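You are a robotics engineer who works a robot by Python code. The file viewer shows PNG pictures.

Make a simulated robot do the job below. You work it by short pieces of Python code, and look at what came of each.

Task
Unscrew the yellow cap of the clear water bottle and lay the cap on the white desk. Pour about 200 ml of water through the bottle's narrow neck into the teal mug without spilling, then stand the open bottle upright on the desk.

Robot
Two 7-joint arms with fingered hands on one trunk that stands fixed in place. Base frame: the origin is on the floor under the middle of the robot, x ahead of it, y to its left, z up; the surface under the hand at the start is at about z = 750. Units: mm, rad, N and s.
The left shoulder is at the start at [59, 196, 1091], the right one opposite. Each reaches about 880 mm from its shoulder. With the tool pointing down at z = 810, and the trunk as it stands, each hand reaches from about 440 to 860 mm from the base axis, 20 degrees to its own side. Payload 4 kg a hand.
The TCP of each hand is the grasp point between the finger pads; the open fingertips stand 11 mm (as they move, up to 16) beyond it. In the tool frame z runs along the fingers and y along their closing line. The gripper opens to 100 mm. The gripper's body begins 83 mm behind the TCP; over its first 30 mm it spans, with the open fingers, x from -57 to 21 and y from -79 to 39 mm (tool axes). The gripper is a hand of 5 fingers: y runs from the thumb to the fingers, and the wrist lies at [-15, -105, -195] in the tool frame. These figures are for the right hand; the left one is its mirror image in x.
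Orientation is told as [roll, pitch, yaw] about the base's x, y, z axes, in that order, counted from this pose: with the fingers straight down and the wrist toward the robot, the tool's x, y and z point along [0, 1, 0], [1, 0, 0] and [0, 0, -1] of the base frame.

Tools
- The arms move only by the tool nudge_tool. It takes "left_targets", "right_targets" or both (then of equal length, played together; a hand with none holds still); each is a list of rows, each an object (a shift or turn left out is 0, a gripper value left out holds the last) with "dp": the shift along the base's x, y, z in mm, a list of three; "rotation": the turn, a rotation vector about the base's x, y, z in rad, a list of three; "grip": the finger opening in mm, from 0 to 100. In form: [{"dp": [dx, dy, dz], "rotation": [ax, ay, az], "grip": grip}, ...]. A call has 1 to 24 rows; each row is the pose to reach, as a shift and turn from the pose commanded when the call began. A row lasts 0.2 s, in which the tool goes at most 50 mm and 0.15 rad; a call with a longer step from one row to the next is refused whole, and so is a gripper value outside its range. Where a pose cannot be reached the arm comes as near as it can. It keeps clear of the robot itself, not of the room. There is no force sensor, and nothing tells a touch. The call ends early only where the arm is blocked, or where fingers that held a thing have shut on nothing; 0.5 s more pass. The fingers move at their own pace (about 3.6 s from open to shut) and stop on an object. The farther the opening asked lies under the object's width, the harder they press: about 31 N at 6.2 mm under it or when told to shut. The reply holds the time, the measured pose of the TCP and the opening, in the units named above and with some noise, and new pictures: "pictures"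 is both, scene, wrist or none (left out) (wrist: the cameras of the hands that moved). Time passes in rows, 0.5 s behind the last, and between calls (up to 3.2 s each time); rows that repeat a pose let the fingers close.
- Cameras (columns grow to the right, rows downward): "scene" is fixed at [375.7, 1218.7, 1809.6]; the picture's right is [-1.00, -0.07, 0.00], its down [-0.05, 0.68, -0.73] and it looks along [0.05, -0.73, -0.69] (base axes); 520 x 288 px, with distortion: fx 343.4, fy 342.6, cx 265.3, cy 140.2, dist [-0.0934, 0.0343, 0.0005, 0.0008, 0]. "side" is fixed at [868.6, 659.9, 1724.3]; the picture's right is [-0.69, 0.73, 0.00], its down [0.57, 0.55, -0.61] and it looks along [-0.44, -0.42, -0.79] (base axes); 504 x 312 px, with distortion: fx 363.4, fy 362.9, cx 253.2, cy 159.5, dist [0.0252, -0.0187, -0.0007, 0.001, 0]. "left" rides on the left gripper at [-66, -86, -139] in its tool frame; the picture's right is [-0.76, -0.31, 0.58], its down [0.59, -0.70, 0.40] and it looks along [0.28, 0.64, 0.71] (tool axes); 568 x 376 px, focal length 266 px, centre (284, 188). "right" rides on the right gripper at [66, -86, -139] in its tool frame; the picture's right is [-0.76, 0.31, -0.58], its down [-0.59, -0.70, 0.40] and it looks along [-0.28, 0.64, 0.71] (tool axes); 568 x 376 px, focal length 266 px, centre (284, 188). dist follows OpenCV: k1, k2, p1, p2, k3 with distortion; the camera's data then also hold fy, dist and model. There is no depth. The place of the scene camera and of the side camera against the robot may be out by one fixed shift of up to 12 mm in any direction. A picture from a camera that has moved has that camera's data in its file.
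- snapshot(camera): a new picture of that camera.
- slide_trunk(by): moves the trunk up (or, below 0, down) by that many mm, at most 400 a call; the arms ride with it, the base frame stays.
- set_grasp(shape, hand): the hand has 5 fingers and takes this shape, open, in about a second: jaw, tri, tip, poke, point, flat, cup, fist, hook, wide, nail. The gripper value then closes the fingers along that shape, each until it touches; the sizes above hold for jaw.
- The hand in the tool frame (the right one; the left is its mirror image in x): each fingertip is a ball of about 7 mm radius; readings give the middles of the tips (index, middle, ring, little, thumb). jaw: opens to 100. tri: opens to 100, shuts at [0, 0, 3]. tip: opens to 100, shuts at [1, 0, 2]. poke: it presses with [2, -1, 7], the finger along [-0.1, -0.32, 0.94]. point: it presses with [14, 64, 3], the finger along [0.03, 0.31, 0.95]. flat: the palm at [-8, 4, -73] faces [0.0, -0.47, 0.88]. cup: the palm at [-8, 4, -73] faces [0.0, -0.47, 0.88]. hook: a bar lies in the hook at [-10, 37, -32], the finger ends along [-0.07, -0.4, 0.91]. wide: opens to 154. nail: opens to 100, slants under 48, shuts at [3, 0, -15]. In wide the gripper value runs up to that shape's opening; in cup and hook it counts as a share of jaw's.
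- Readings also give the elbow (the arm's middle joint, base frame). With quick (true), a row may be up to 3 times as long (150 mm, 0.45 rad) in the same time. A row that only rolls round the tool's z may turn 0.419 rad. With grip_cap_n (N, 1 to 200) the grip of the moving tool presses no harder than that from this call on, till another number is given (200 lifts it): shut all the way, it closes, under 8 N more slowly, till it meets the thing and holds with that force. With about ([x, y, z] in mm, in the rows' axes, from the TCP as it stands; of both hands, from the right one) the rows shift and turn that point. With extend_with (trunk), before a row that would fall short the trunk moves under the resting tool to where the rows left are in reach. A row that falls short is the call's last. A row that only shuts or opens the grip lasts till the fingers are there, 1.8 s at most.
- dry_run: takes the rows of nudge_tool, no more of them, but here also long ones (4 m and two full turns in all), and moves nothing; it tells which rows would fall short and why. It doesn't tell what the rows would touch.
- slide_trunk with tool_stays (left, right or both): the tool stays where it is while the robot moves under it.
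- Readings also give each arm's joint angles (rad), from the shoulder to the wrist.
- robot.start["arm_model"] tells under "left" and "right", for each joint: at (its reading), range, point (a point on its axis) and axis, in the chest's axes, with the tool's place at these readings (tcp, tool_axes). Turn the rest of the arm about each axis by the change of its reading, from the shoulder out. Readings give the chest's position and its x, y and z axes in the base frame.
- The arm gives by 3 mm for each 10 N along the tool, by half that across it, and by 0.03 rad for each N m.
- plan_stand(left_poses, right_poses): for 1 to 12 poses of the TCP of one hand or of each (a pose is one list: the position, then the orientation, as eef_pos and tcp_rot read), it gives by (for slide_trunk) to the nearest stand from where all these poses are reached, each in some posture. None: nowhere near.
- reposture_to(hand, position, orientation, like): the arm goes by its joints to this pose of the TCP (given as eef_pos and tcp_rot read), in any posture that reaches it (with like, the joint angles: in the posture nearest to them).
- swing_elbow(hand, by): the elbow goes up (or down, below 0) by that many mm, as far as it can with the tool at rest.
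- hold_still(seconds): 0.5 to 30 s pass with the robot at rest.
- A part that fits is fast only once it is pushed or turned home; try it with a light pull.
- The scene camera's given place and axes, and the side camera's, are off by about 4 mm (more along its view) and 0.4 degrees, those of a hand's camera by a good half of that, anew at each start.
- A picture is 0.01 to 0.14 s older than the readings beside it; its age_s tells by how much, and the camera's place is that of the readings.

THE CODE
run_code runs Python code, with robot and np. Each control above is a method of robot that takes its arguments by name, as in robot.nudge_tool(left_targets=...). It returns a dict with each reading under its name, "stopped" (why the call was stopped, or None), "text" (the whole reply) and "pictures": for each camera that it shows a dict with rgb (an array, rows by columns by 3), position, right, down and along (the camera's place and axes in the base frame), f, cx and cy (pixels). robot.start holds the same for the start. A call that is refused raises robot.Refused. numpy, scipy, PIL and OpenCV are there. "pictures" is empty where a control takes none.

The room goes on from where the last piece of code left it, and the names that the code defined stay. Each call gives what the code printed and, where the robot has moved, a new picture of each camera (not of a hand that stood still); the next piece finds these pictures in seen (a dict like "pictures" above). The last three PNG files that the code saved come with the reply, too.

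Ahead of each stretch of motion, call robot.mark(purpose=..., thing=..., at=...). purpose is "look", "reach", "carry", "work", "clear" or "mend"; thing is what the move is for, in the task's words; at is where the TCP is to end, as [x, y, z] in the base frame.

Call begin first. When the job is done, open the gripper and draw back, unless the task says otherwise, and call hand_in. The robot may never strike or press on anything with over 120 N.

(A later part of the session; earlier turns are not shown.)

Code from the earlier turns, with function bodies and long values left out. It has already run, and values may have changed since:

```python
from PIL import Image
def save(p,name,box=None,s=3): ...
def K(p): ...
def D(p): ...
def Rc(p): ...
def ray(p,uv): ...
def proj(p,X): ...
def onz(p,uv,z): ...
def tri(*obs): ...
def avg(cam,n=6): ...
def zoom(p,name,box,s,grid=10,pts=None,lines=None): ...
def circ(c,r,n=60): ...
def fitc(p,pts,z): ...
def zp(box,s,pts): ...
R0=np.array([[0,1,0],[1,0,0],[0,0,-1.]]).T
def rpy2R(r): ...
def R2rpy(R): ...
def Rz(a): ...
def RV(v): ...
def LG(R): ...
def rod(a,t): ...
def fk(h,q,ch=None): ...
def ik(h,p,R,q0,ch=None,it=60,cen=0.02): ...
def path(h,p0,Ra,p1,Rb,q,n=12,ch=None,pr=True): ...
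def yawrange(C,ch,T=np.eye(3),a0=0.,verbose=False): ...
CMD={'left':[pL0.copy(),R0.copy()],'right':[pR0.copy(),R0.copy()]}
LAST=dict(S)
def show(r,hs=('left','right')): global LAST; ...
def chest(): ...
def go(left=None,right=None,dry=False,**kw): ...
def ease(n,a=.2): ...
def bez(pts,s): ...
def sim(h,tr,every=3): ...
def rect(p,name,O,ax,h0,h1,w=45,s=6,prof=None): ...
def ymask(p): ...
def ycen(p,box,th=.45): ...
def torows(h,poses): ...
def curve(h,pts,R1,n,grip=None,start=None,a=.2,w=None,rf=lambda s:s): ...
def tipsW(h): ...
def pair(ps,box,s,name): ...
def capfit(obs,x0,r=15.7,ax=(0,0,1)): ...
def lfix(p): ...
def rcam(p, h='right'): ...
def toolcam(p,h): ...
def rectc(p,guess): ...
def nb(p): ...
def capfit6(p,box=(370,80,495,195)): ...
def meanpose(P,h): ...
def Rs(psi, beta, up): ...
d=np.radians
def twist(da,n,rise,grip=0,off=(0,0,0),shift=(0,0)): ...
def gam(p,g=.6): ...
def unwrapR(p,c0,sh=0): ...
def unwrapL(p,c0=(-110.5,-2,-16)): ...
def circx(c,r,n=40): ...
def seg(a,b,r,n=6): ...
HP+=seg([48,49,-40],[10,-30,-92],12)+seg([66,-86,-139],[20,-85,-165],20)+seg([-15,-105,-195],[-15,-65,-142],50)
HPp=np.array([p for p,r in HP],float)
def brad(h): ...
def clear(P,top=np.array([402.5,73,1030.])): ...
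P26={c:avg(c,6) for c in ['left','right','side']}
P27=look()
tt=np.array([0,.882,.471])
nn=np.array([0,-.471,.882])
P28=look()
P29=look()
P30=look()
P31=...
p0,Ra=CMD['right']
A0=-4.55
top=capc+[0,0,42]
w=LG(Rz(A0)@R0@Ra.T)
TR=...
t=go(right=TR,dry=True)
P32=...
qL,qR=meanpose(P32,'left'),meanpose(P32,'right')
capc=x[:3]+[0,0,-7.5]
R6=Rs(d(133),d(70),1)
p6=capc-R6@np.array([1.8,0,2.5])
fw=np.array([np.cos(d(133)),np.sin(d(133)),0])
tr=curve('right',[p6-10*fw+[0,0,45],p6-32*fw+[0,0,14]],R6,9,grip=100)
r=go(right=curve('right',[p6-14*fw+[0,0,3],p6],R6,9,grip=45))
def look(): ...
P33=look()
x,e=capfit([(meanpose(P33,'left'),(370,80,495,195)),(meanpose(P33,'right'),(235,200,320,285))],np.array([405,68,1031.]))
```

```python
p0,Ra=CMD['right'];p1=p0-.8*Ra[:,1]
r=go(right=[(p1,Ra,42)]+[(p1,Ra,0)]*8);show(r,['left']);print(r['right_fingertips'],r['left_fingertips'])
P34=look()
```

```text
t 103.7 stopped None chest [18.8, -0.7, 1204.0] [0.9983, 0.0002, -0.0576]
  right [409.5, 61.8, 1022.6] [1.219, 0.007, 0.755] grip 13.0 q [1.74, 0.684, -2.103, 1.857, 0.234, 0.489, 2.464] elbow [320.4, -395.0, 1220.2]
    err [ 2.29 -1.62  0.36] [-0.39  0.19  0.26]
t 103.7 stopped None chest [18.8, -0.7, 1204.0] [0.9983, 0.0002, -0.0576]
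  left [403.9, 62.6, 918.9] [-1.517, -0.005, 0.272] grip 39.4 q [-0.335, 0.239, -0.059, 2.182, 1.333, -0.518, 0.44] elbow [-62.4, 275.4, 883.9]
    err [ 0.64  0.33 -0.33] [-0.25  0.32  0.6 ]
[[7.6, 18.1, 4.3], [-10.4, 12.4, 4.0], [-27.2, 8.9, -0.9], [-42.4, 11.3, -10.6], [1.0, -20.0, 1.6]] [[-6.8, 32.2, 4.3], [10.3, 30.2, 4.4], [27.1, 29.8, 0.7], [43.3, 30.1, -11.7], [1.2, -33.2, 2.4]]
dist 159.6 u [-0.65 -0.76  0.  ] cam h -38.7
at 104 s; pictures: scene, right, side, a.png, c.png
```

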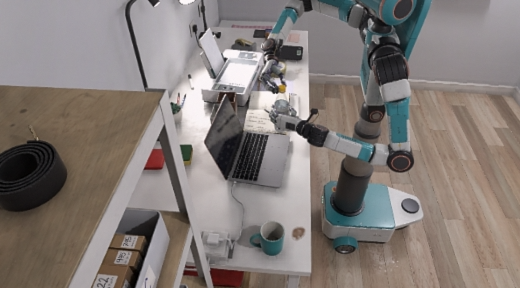

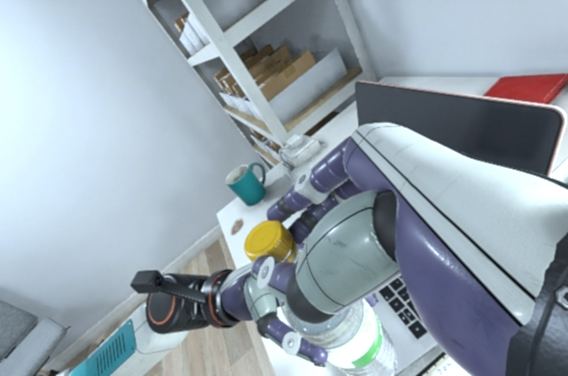

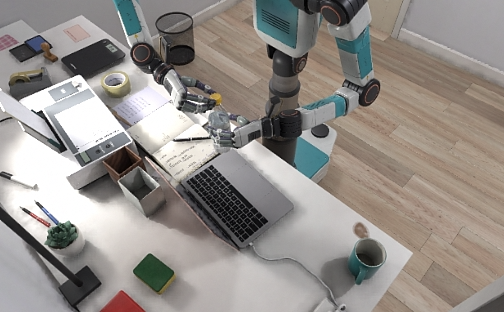

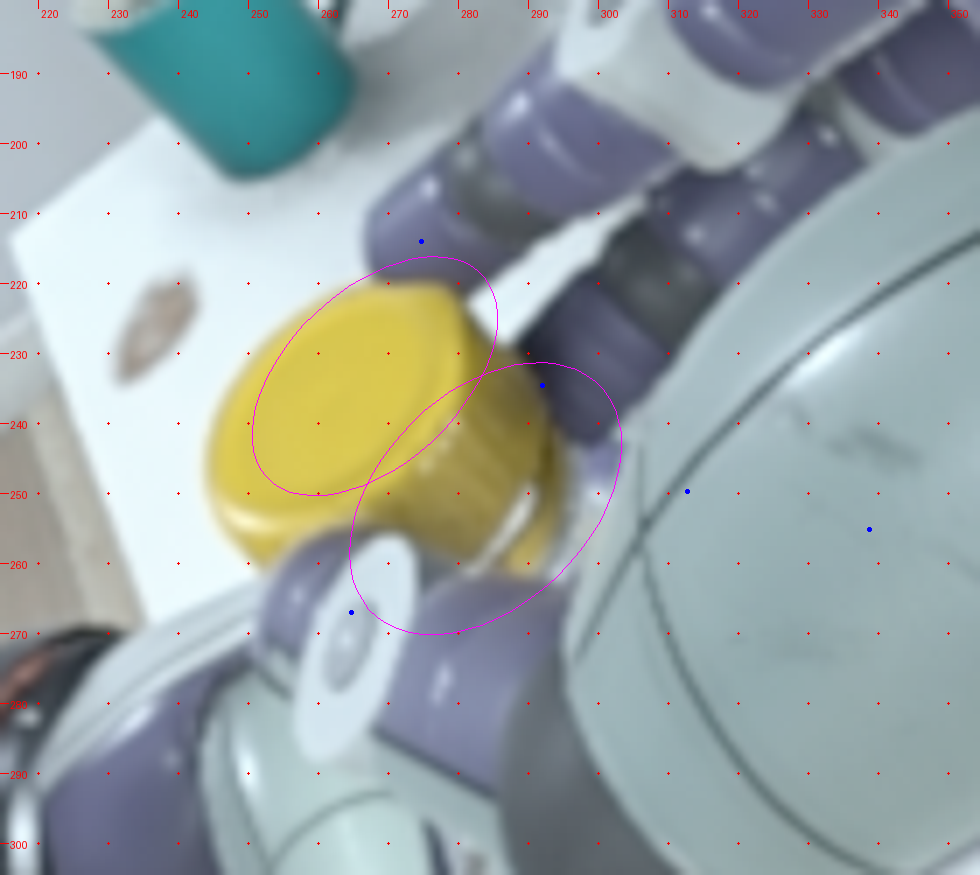

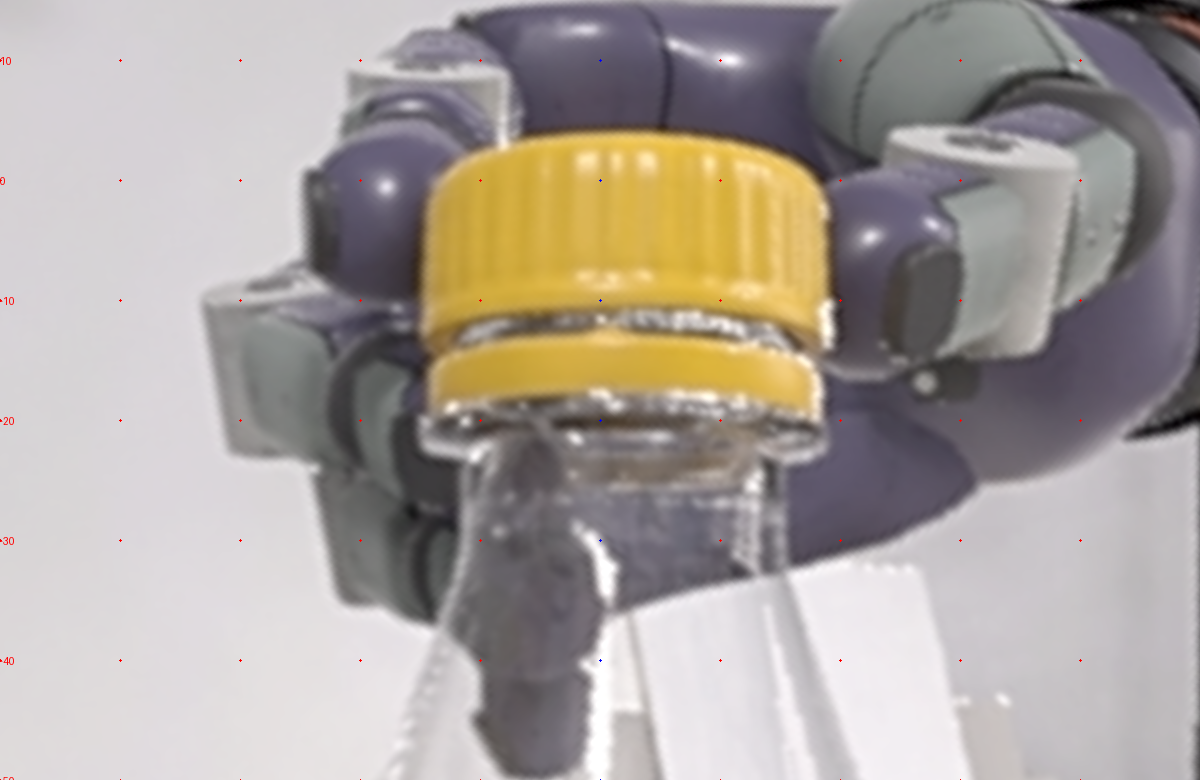

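```python
robot.mark(purpose='work',thing='yellow cap',at=CMD['right'][0].tolist())
p0,Ra=CMD['right'];sv=CMD['right'];CMD['right']=[p0+6*fw,Ra];tr=[(p0+6*fw,Ra,0)]+twist(.31,3,.1,off=(1.8,-1,6));CMD['right']=sv
r=go(right=tr);show(r,['left']);print(r['right_fingertips'],r['left_fingertips'])
P35=look()
Image.fromarray(np.vstack([unwrapL(P['left']) for P in (P33,P34,P35)])).save('b.png')
```

```text
t 105.3 stopped stopped in row 4 (right hand): the held thing left the tool; the commanded pose is now the measured one chest [18.7, -0.7, 1204.0] [0.9983, 0.0002, -0.0576]
  right [407.8, 69.1, 1025.5] [1.218, 0.004, 1.053] grip 0.1 q [1.758, 0.506, -2.133, 1.597, 0.161, 0.871, 2.505] elbow [351.3, -340.3, 1232.1]
    err [ 3.73 -0.42  3.16] [-0.3  -0.07 -0.43]
time: 105.3
left_eef_pos: [402.2, 61.2, 917.8]
left_tcp_rot: [-1.52, -0.015, 0.271]
left_grip_width: 39.3
left_shape: jaw
left_fingertips: [[-6.4, 30.6, 3.8], [11.1, 28.4, 3.6], [27.4, 30.7, 0.7], [44.1, 30.0, -12.1], [-0.8, -32.8, 2.3]]
left_joint angles: [-0.342, 0.243, -0.065, 2.175, 1.37, -0.504, 0.393]
left_elbow: [-66.9, 275.4, 884.0]
right_eef_pos: [407.8, 69.1, 1025.5]
right_tcp_rot: [1.218, 0.004, 1.053]
right_grip_width: 0.1
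right_shape: jaw
right_fingertips: [[7.0, 6.5, 2.0], [-10.9, 4.6, 4.8], [-26.9, 3.4, 0.8], [-43.1, 6.2, -12.2], [0.0, -5.6, 4.0]]
right_joint angles: [1.758, 0.506, -2.133, 1.597, 0.161, 0.871, 2.505]
right_elbow: [351.3, -340.3, 1232.1]
right joints allow a turn about the tool's z of: [0.698, -1.571]
trunk travel left (down, up): [-401.0, 345.0]
chest position: [18.7, -0.7, 1204.0]
chest axes: [[0.9983, 0.0002, -0.0576], [-0.0002, 1.0, 0.0001], [0.0576, 0.0, 0.9983]]
stopped in row 4 (right hand): the held thing left the tool; the commanded pose is now the measured one
t 105.3 stopped stopped in row 4 (right hand): the held thing left the tool; the commanded pose is now the measured one chest [18.7, -0.7, 1204.0] [0.9983, 0.0002, -0.0576]
  left [402.2, 61.2, 917.8] [-1.52, -0.015, 0.271] grip 39.3 q [-0.342, 0.243, -0.065, 2.175, 1.37, -0.504, 0.393] elbow [-66.9, 275.4, 884.0]
    err [-1.06 -1.07 -1.43] [-0.26 -0.28  0.54]
[[7.0, 6.5, 2.0], [-10.9, 4.6, 4.8], [-26.9, 3.4, 0.8], [-43.1, 6.2, -12.2], [0.0, -5.6, 4.0]] [[-6.4, 30.6, 3.8], [11.1, 28.4, 3.6], [27.4, 30.7, 0.7], [44.1, 30.0, -12.1], [-0.8, -32.8, 2.3]]
dist 160.6 u [-0.64 -0.77  0.  ] cam h -41.0
[-110.47   -1.38  -16.42]
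[-109.84   -2.88  -15.38]
[-107.      8.19  -22.65]
at 105 s; pictures: scene, right, side, a.png, c.png, b.png
```

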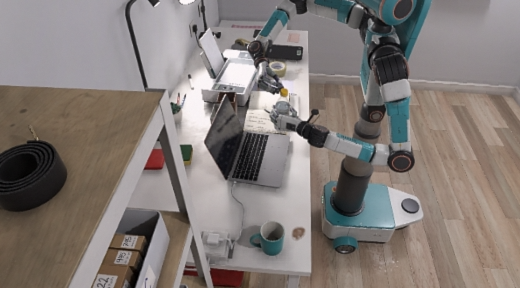

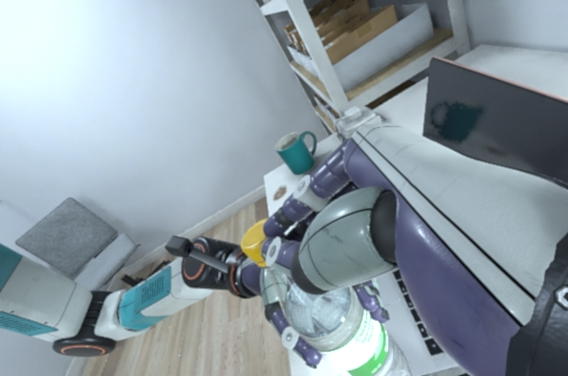

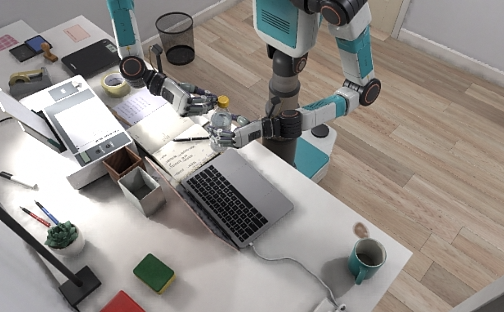

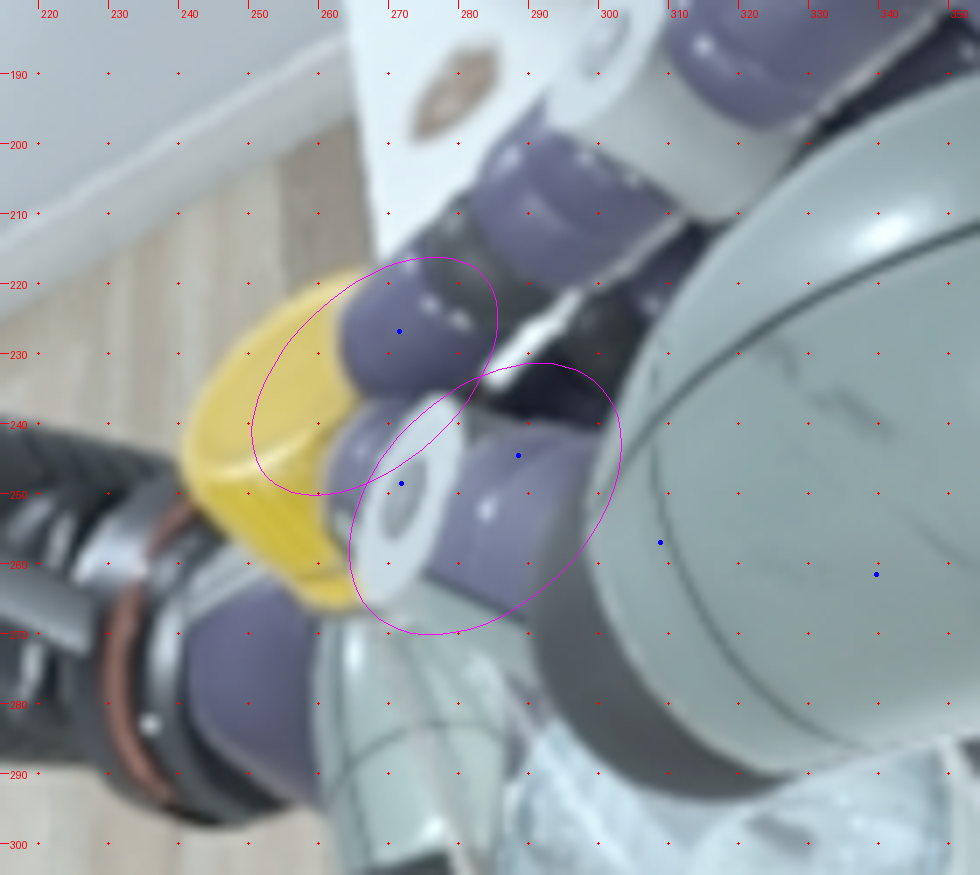

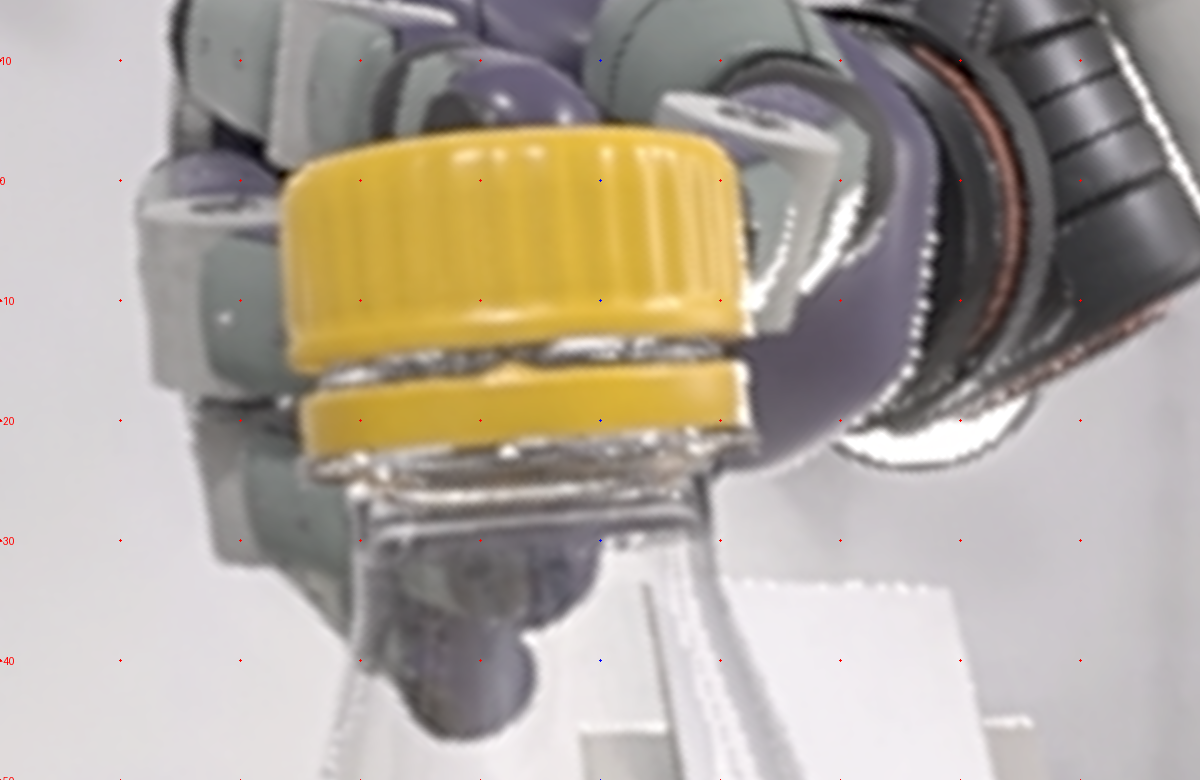

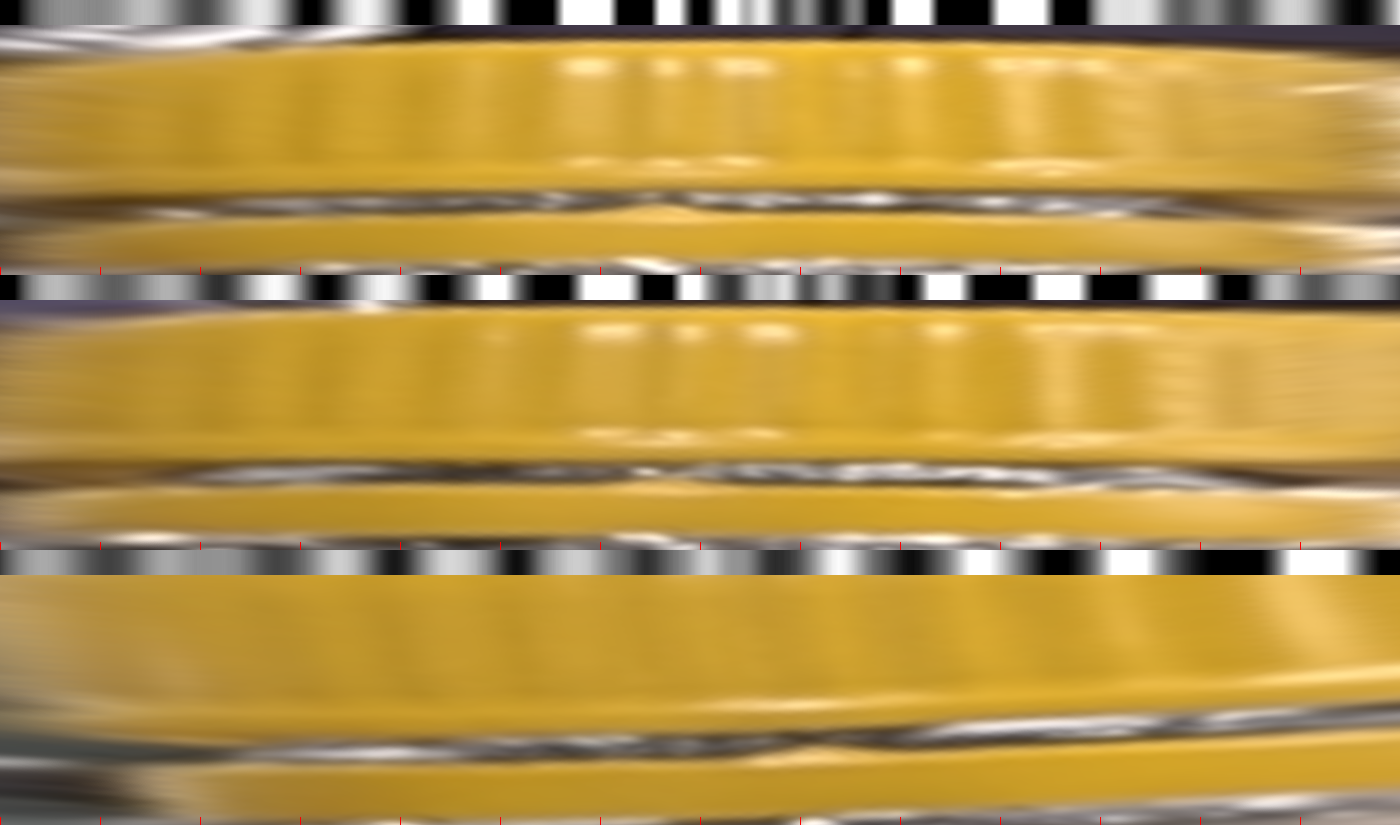

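```python
for h in CMD: CMD[h]=[np.array(LAST[h+'_eef_pos']),rpy2R(LAST[h+'_tcp_rot'])]
import inspect
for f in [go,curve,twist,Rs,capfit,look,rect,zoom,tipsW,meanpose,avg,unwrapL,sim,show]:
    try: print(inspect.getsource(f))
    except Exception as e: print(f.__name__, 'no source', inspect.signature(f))
print(LAST['text'][:1500])
```

```text
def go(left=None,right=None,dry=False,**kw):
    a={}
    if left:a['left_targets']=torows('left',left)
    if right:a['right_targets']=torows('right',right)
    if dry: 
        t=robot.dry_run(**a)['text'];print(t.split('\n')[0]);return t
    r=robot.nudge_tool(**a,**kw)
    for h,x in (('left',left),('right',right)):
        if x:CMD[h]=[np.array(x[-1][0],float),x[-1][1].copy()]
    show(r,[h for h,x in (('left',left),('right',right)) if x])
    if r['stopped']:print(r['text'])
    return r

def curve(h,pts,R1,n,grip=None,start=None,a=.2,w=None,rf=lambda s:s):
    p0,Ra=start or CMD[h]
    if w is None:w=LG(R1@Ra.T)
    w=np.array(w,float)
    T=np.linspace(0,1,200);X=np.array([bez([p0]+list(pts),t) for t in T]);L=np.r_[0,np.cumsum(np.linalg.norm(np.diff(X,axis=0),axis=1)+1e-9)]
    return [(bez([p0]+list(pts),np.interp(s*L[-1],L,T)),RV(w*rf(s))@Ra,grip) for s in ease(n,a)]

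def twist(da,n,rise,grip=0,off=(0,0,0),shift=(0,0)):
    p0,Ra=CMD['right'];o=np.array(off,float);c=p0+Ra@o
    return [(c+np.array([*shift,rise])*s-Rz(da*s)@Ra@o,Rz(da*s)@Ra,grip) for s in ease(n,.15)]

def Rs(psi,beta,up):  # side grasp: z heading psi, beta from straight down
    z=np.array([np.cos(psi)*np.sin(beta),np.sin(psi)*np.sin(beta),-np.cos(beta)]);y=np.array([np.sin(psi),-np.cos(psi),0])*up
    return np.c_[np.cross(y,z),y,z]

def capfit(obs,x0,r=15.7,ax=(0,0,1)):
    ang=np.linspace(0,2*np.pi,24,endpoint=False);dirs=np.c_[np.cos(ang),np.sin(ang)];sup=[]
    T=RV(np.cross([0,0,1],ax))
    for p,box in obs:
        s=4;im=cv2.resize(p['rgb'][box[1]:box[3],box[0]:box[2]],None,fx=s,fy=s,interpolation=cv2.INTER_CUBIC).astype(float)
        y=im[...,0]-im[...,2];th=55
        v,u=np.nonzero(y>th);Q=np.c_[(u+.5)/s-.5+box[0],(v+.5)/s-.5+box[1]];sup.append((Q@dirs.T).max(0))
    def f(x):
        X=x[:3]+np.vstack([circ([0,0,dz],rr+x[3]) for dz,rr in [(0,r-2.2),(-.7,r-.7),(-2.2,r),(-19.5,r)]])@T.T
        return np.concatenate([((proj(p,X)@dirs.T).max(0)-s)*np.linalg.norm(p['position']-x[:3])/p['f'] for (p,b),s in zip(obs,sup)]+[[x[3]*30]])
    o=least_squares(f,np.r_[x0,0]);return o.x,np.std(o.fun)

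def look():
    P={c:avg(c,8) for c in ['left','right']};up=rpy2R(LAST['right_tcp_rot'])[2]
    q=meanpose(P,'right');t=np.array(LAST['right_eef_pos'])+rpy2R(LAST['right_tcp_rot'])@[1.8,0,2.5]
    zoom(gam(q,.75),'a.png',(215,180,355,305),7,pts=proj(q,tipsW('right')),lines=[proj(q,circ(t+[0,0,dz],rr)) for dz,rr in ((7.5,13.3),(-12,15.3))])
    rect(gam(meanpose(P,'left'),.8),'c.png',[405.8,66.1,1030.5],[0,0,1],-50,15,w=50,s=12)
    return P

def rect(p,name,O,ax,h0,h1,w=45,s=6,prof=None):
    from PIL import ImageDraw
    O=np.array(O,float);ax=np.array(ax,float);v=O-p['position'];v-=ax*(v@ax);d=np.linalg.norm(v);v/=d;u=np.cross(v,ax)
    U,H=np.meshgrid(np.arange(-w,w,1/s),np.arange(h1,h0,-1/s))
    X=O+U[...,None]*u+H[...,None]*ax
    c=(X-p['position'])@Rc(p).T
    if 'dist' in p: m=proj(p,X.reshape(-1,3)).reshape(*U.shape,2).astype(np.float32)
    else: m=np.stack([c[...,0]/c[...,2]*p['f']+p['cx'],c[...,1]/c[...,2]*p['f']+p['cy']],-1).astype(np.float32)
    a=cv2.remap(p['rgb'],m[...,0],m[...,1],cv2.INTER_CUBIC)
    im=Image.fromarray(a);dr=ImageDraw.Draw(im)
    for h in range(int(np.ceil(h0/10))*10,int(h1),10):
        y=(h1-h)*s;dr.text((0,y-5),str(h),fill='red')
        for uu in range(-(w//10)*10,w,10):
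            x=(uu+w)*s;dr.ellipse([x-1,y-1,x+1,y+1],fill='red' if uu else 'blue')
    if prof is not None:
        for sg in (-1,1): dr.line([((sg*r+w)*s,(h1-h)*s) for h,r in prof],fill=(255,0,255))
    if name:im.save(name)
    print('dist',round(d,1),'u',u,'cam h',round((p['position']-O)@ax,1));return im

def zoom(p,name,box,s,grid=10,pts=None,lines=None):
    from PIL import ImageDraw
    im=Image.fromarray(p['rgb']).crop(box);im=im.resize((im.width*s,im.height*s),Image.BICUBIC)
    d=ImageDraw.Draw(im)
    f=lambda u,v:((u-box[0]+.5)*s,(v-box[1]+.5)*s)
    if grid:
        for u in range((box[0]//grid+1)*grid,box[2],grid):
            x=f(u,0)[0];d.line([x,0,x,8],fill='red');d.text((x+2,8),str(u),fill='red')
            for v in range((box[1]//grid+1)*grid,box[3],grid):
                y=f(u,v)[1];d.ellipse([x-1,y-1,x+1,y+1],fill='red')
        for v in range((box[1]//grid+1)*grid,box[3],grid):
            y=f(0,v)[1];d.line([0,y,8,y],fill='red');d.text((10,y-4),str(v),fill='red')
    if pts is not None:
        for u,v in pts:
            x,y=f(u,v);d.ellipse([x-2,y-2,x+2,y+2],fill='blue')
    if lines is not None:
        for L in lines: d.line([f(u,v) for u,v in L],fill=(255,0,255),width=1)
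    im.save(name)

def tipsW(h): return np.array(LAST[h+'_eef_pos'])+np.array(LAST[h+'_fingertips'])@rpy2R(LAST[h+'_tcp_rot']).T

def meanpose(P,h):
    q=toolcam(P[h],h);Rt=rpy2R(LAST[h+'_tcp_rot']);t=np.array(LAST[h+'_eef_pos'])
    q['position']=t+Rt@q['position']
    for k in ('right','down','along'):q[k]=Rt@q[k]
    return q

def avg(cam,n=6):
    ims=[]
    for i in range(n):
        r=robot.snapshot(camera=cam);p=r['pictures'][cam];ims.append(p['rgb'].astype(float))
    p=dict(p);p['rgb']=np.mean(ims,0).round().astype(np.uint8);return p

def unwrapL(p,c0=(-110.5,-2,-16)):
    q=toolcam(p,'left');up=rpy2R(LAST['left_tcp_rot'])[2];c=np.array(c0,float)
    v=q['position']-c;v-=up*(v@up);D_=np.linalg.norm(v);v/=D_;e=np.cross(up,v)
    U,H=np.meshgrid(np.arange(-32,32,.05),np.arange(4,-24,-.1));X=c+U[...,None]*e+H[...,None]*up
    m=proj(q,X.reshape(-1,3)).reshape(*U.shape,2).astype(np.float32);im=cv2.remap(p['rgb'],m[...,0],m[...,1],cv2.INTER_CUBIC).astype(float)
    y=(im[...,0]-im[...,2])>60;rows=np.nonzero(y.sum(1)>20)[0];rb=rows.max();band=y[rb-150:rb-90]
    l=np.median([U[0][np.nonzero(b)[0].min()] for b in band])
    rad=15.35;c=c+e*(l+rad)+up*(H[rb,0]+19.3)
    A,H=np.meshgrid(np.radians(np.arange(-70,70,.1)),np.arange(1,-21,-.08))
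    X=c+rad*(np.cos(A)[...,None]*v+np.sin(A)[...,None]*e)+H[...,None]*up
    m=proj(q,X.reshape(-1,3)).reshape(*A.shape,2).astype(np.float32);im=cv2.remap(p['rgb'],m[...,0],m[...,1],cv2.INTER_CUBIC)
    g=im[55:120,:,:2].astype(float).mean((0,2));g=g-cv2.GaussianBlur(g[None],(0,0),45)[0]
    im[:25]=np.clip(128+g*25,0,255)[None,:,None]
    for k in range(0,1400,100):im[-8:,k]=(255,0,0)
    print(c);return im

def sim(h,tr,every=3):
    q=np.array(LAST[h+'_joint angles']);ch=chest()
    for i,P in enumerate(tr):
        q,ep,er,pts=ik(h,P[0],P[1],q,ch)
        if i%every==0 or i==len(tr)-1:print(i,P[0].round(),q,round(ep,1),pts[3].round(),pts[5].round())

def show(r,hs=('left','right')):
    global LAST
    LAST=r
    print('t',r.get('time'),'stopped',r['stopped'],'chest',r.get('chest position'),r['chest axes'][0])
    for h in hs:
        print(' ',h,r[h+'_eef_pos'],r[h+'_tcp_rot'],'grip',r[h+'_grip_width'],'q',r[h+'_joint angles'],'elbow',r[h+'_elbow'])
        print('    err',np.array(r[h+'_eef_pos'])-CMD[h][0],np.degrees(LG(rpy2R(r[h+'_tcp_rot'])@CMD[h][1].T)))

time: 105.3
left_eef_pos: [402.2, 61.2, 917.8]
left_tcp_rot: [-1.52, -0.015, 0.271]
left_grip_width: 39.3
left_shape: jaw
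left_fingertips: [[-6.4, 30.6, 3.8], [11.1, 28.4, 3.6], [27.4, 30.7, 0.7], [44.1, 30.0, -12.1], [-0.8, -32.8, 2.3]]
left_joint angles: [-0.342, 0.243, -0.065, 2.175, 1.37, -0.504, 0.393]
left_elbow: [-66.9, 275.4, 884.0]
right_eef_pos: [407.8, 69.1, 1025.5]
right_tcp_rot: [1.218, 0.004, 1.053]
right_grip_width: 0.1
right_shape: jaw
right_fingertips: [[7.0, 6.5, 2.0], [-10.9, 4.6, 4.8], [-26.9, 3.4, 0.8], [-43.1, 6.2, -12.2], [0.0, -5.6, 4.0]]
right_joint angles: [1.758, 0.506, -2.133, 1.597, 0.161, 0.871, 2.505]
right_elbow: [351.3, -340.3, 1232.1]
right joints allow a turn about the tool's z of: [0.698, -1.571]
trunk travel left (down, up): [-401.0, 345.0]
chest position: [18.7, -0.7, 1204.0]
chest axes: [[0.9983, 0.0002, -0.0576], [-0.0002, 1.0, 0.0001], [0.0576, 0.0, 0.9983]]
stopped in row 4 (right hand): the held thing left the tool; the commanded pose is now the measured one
at 105 s; pictures: none, as the robot has not moved
```

```python
P36={c:avg(c,6) for c in ['scene','side','left','right']}
Image.fromarray(np.hstack([gam(P36['left'],.8)['rgb'],gam(P36['right'],.8)['rgb']])).resize((1704,564),Image.BICUBIC).save('a.png')
c=proj(P36['side'],np.array([[405,66,950.]]))[0].astype(int);print(c)
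zoom(P36['side'],'b.png',(c[0]-90,c[1]-70,c[0]+90,c[1]+70),6,grid=0)
c=proj(P36['scene'],np.array([[405,66,950.]]))[0].astype(int);print(c)
zoom(P36['scene'],'c.png',(c[0]-90,c[1]-60,c[0]+90,c[1]+80),6,grid=0)
```

```text
[215 119]
[277 100]
at 105 s; pictures: a.png, b.png, c.png
```

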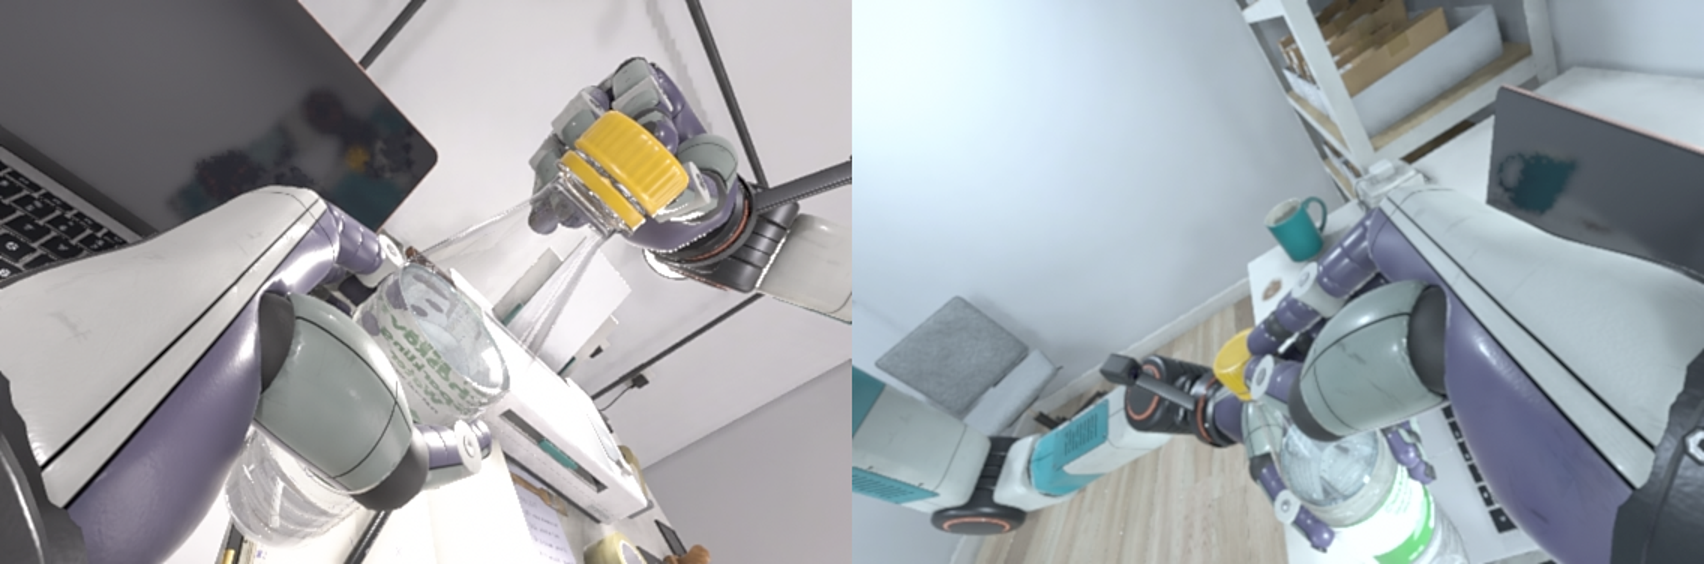

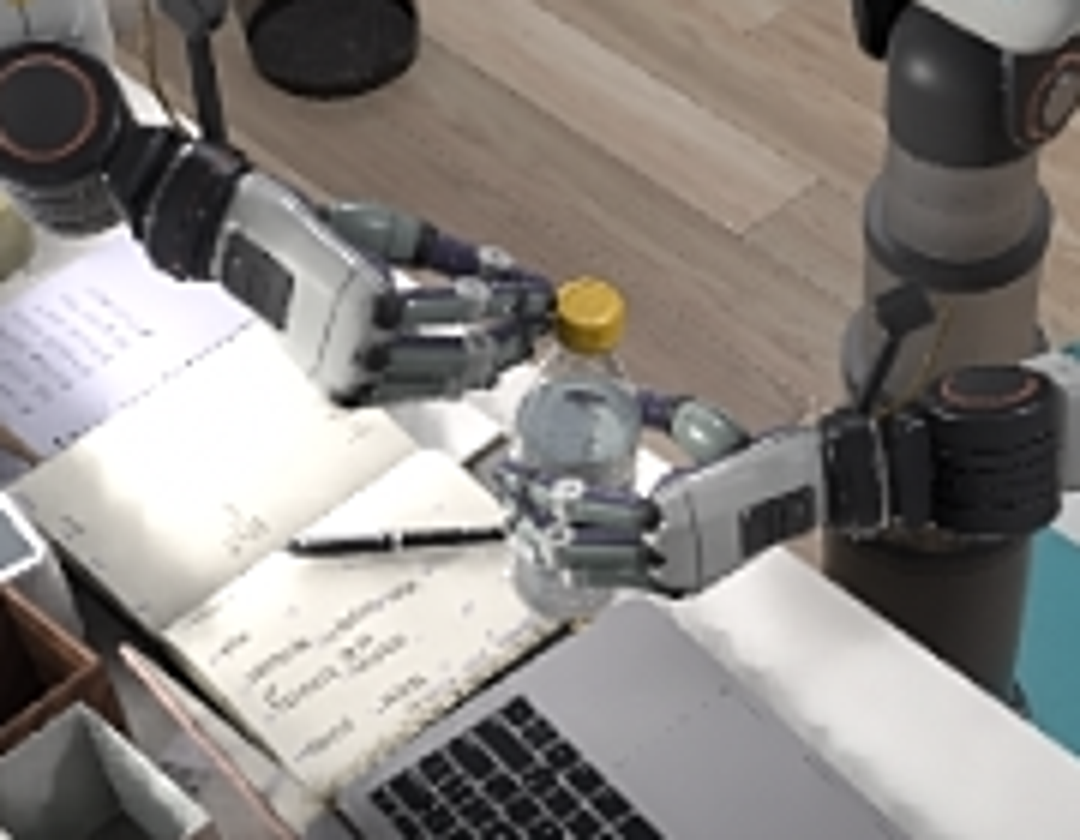

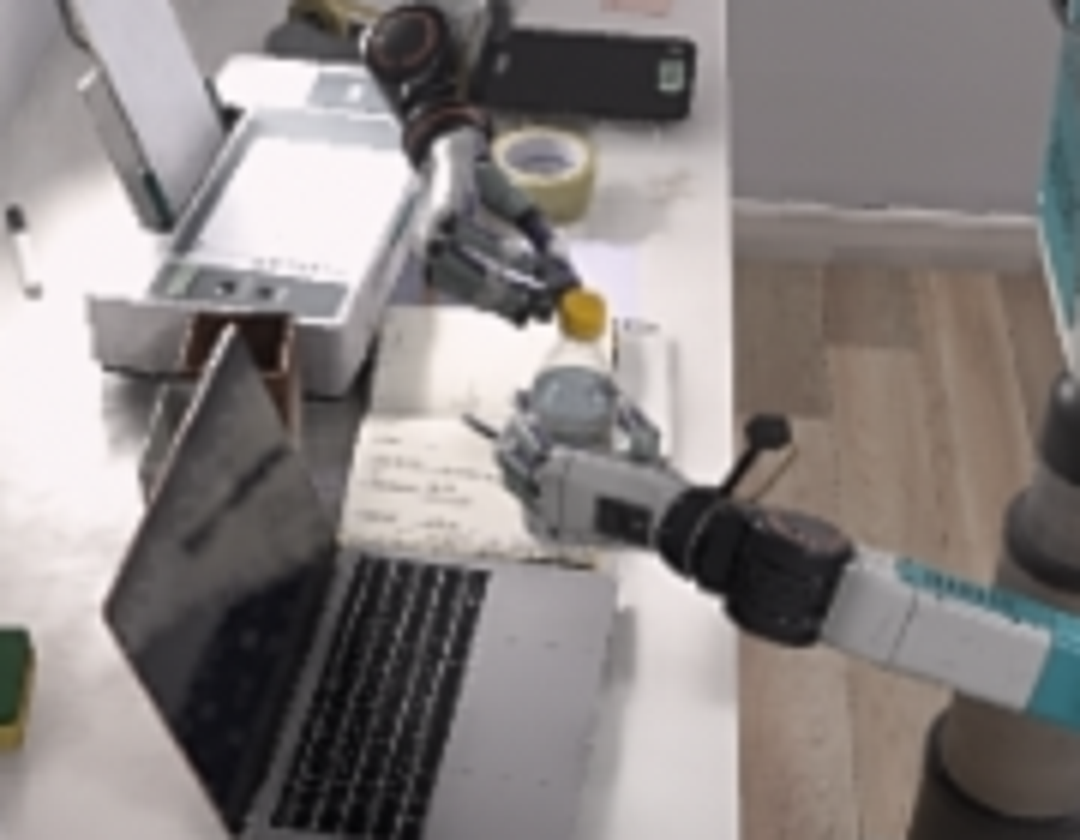

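```python
print(len(HP),HPp.shape); 
for x in HP[:12]: print(np.array(x).shape if not isinstance(x,tuple) else x)
ims=[]
for P in (P26,P27,P28,P29,P30,P31):
    print(list(P.keys()))
row=lambda Ps,c:np.hstack([gam(P[c],.8)['rgb'] for P in Ps])
Image.fromarray(np.vstack([row((P26,P27,P28),'left'),row((P26,P27,P28),'right')])).save('a.png')
Image.fromarray(np.vstack([row((P29,P30,P31),'left'),row((P29,P30,P31),'right')])).save('b.png')
```

```text
66 (66, 3)
(array([ 9.5, 44. , -8.6]), 8)
(array([  9.5,  47.4, -17. ]), 8)
(array([  9.5,  50.8, -25.4]), 8)
(array([  9.5,  54.2, -33.8]), 8)
(array([  9.5,  57.6, -42.2]), 8)
(array([  9.5,  61. , -50.6]), 8)
(array([  9.5,  61. , -50.6]), 13)
(array([  9.5 ,  40.8 , -62.88]), 13)
(array([  9.5 ,  20.6 , -75.16]), 13)
(array([  9.5 ,   0.4 , -87.44]), 13)
(array([  9.5 , -19.8 , -99.72]), 13)
(array([   9.5,  -40. , -112. ]), 13)
['left', 'right', 'side']
['left', 'right']
['left', 'right']
['left', 'right']
['left', 'right']
['left', 'right']
at 105 s; pictures: a.png, b.png
```

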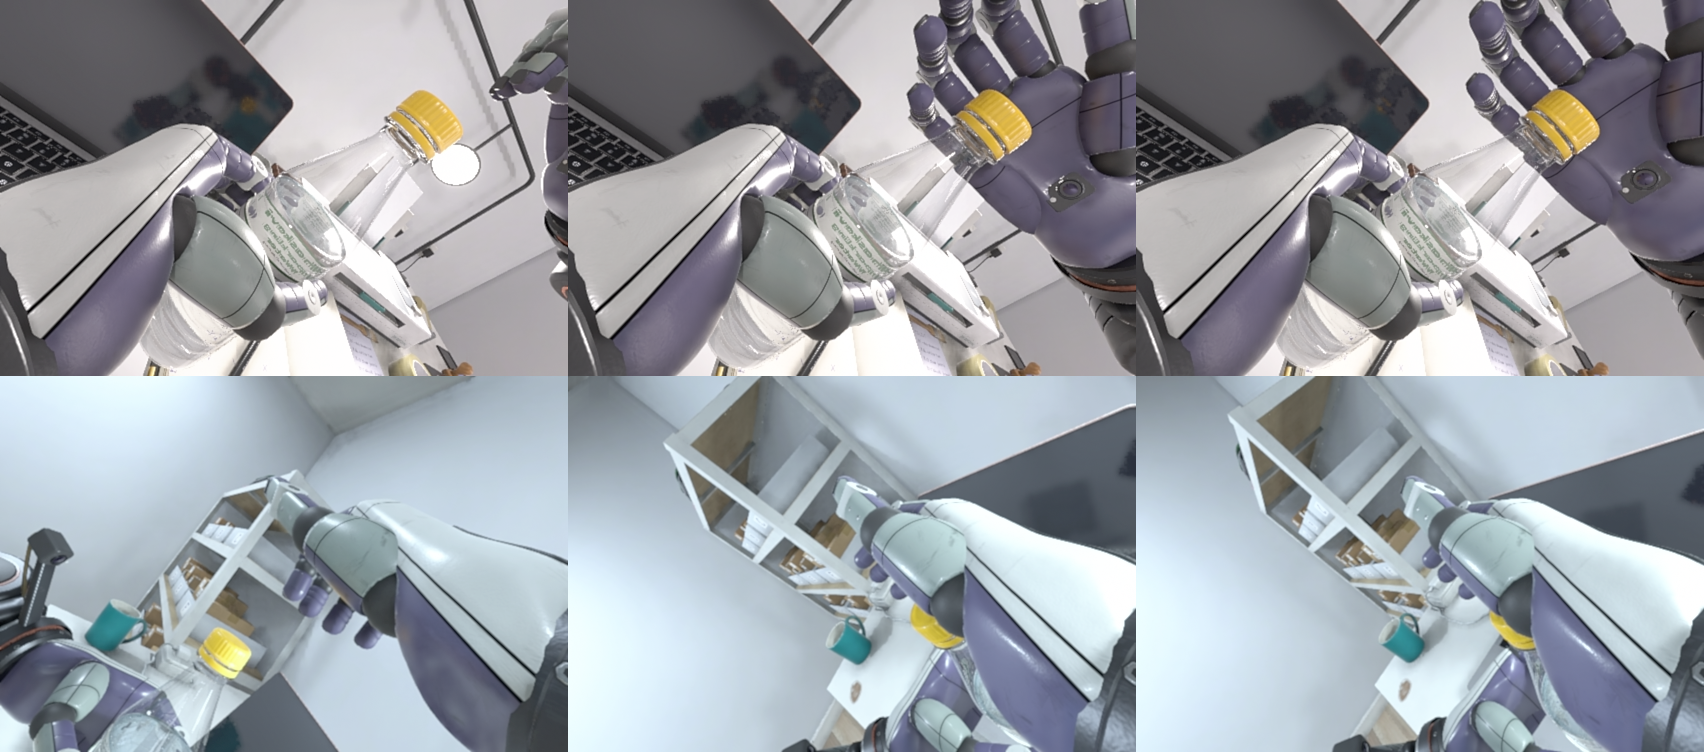

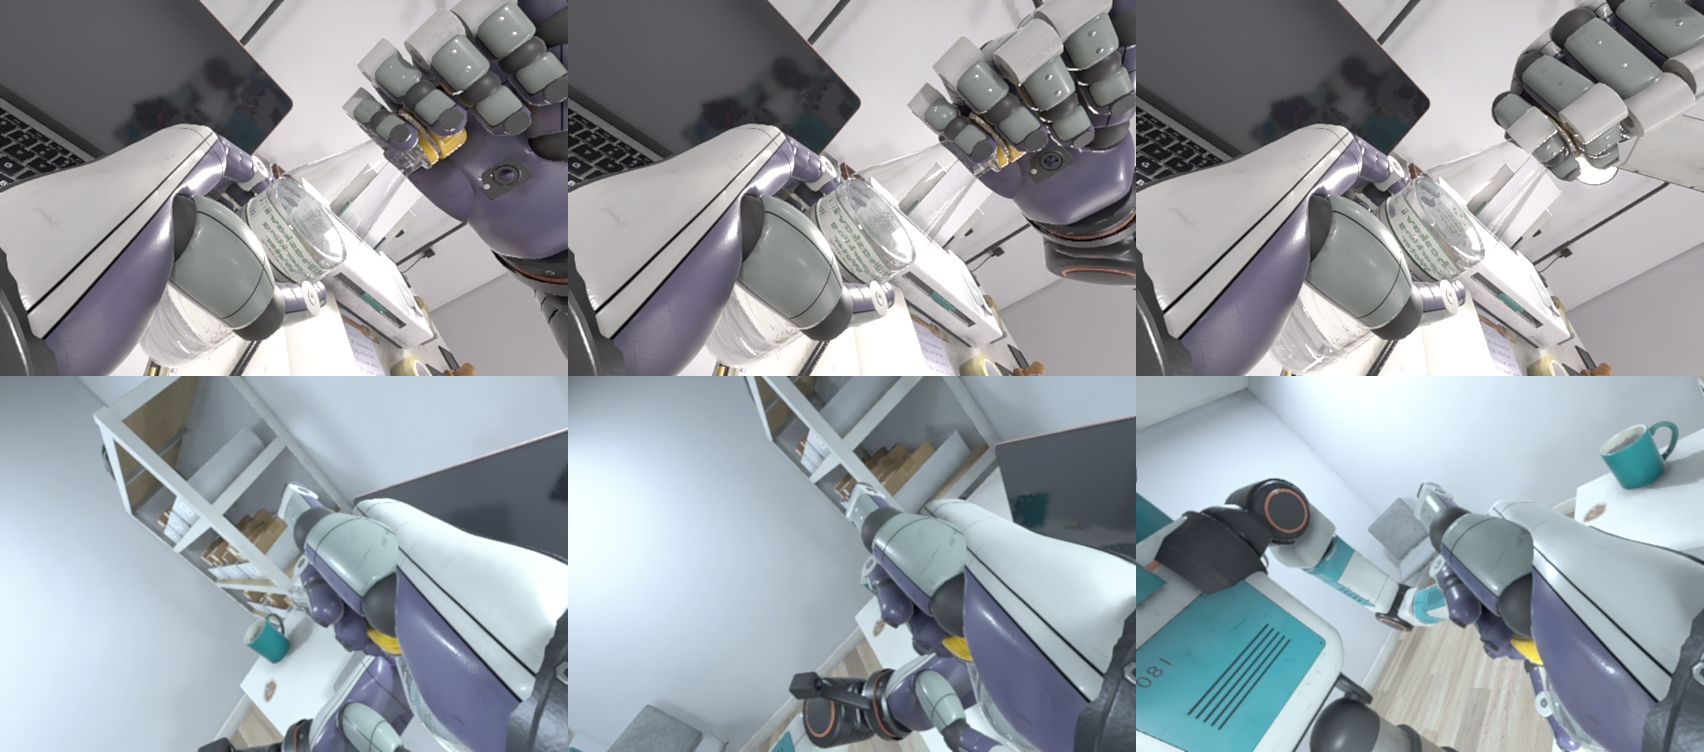

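```python
def rtool(P):
    # right tool pose from right camera data
    p=P['right'];q=toolcam(p,'right');Rt=np.c_[p['right'],p['down'],p['along']]@np.c_[q['right'],q['down'],q['along']].T
    return np.array(p['position'])-Rt@q['position'],Rt
for P,nm in ((P28,'a.png'),(P29,'b.png')):
    t,Rt=rtool(P);pal=lambda x,tq,nq:t+Rt@(np.array([x,4,-73.])+tq*tt+nq*nn)
    L=[proj(P['left'],np.array([pal(x,tq,0) for x in (-58,20)])) for tq in (-60,-40,-20,0,20)]+[proj(P['left'],np.array([pal(x,tq,0) for tq in (-60,20)])) for x in (-49,-29,-10,9.5)]
    zoom(gam(P['left'],.65),nm,(330,0,568,270),4,grid=0,lines=L)
    cp=Rt.T@(P['left']['position']-t)-[0,4,-73];print(cp[0],cp@tt,cp@nn)
c=proj(P26['side'],np.array([rtool(P26)[0]]))[0].astype(int)
zoom(P26['side'],'c.png',(c[0]-70,c[1]-50,c[0]+50,c[1]+50),8,grid=0)
```

```text
-42.758102100576295 10.464352085455413 168.09849916636438
-45.02984860536104 6.304363459615054 164.29960899339048
at 105 s; pictures: a.png, b.png, c.png
```

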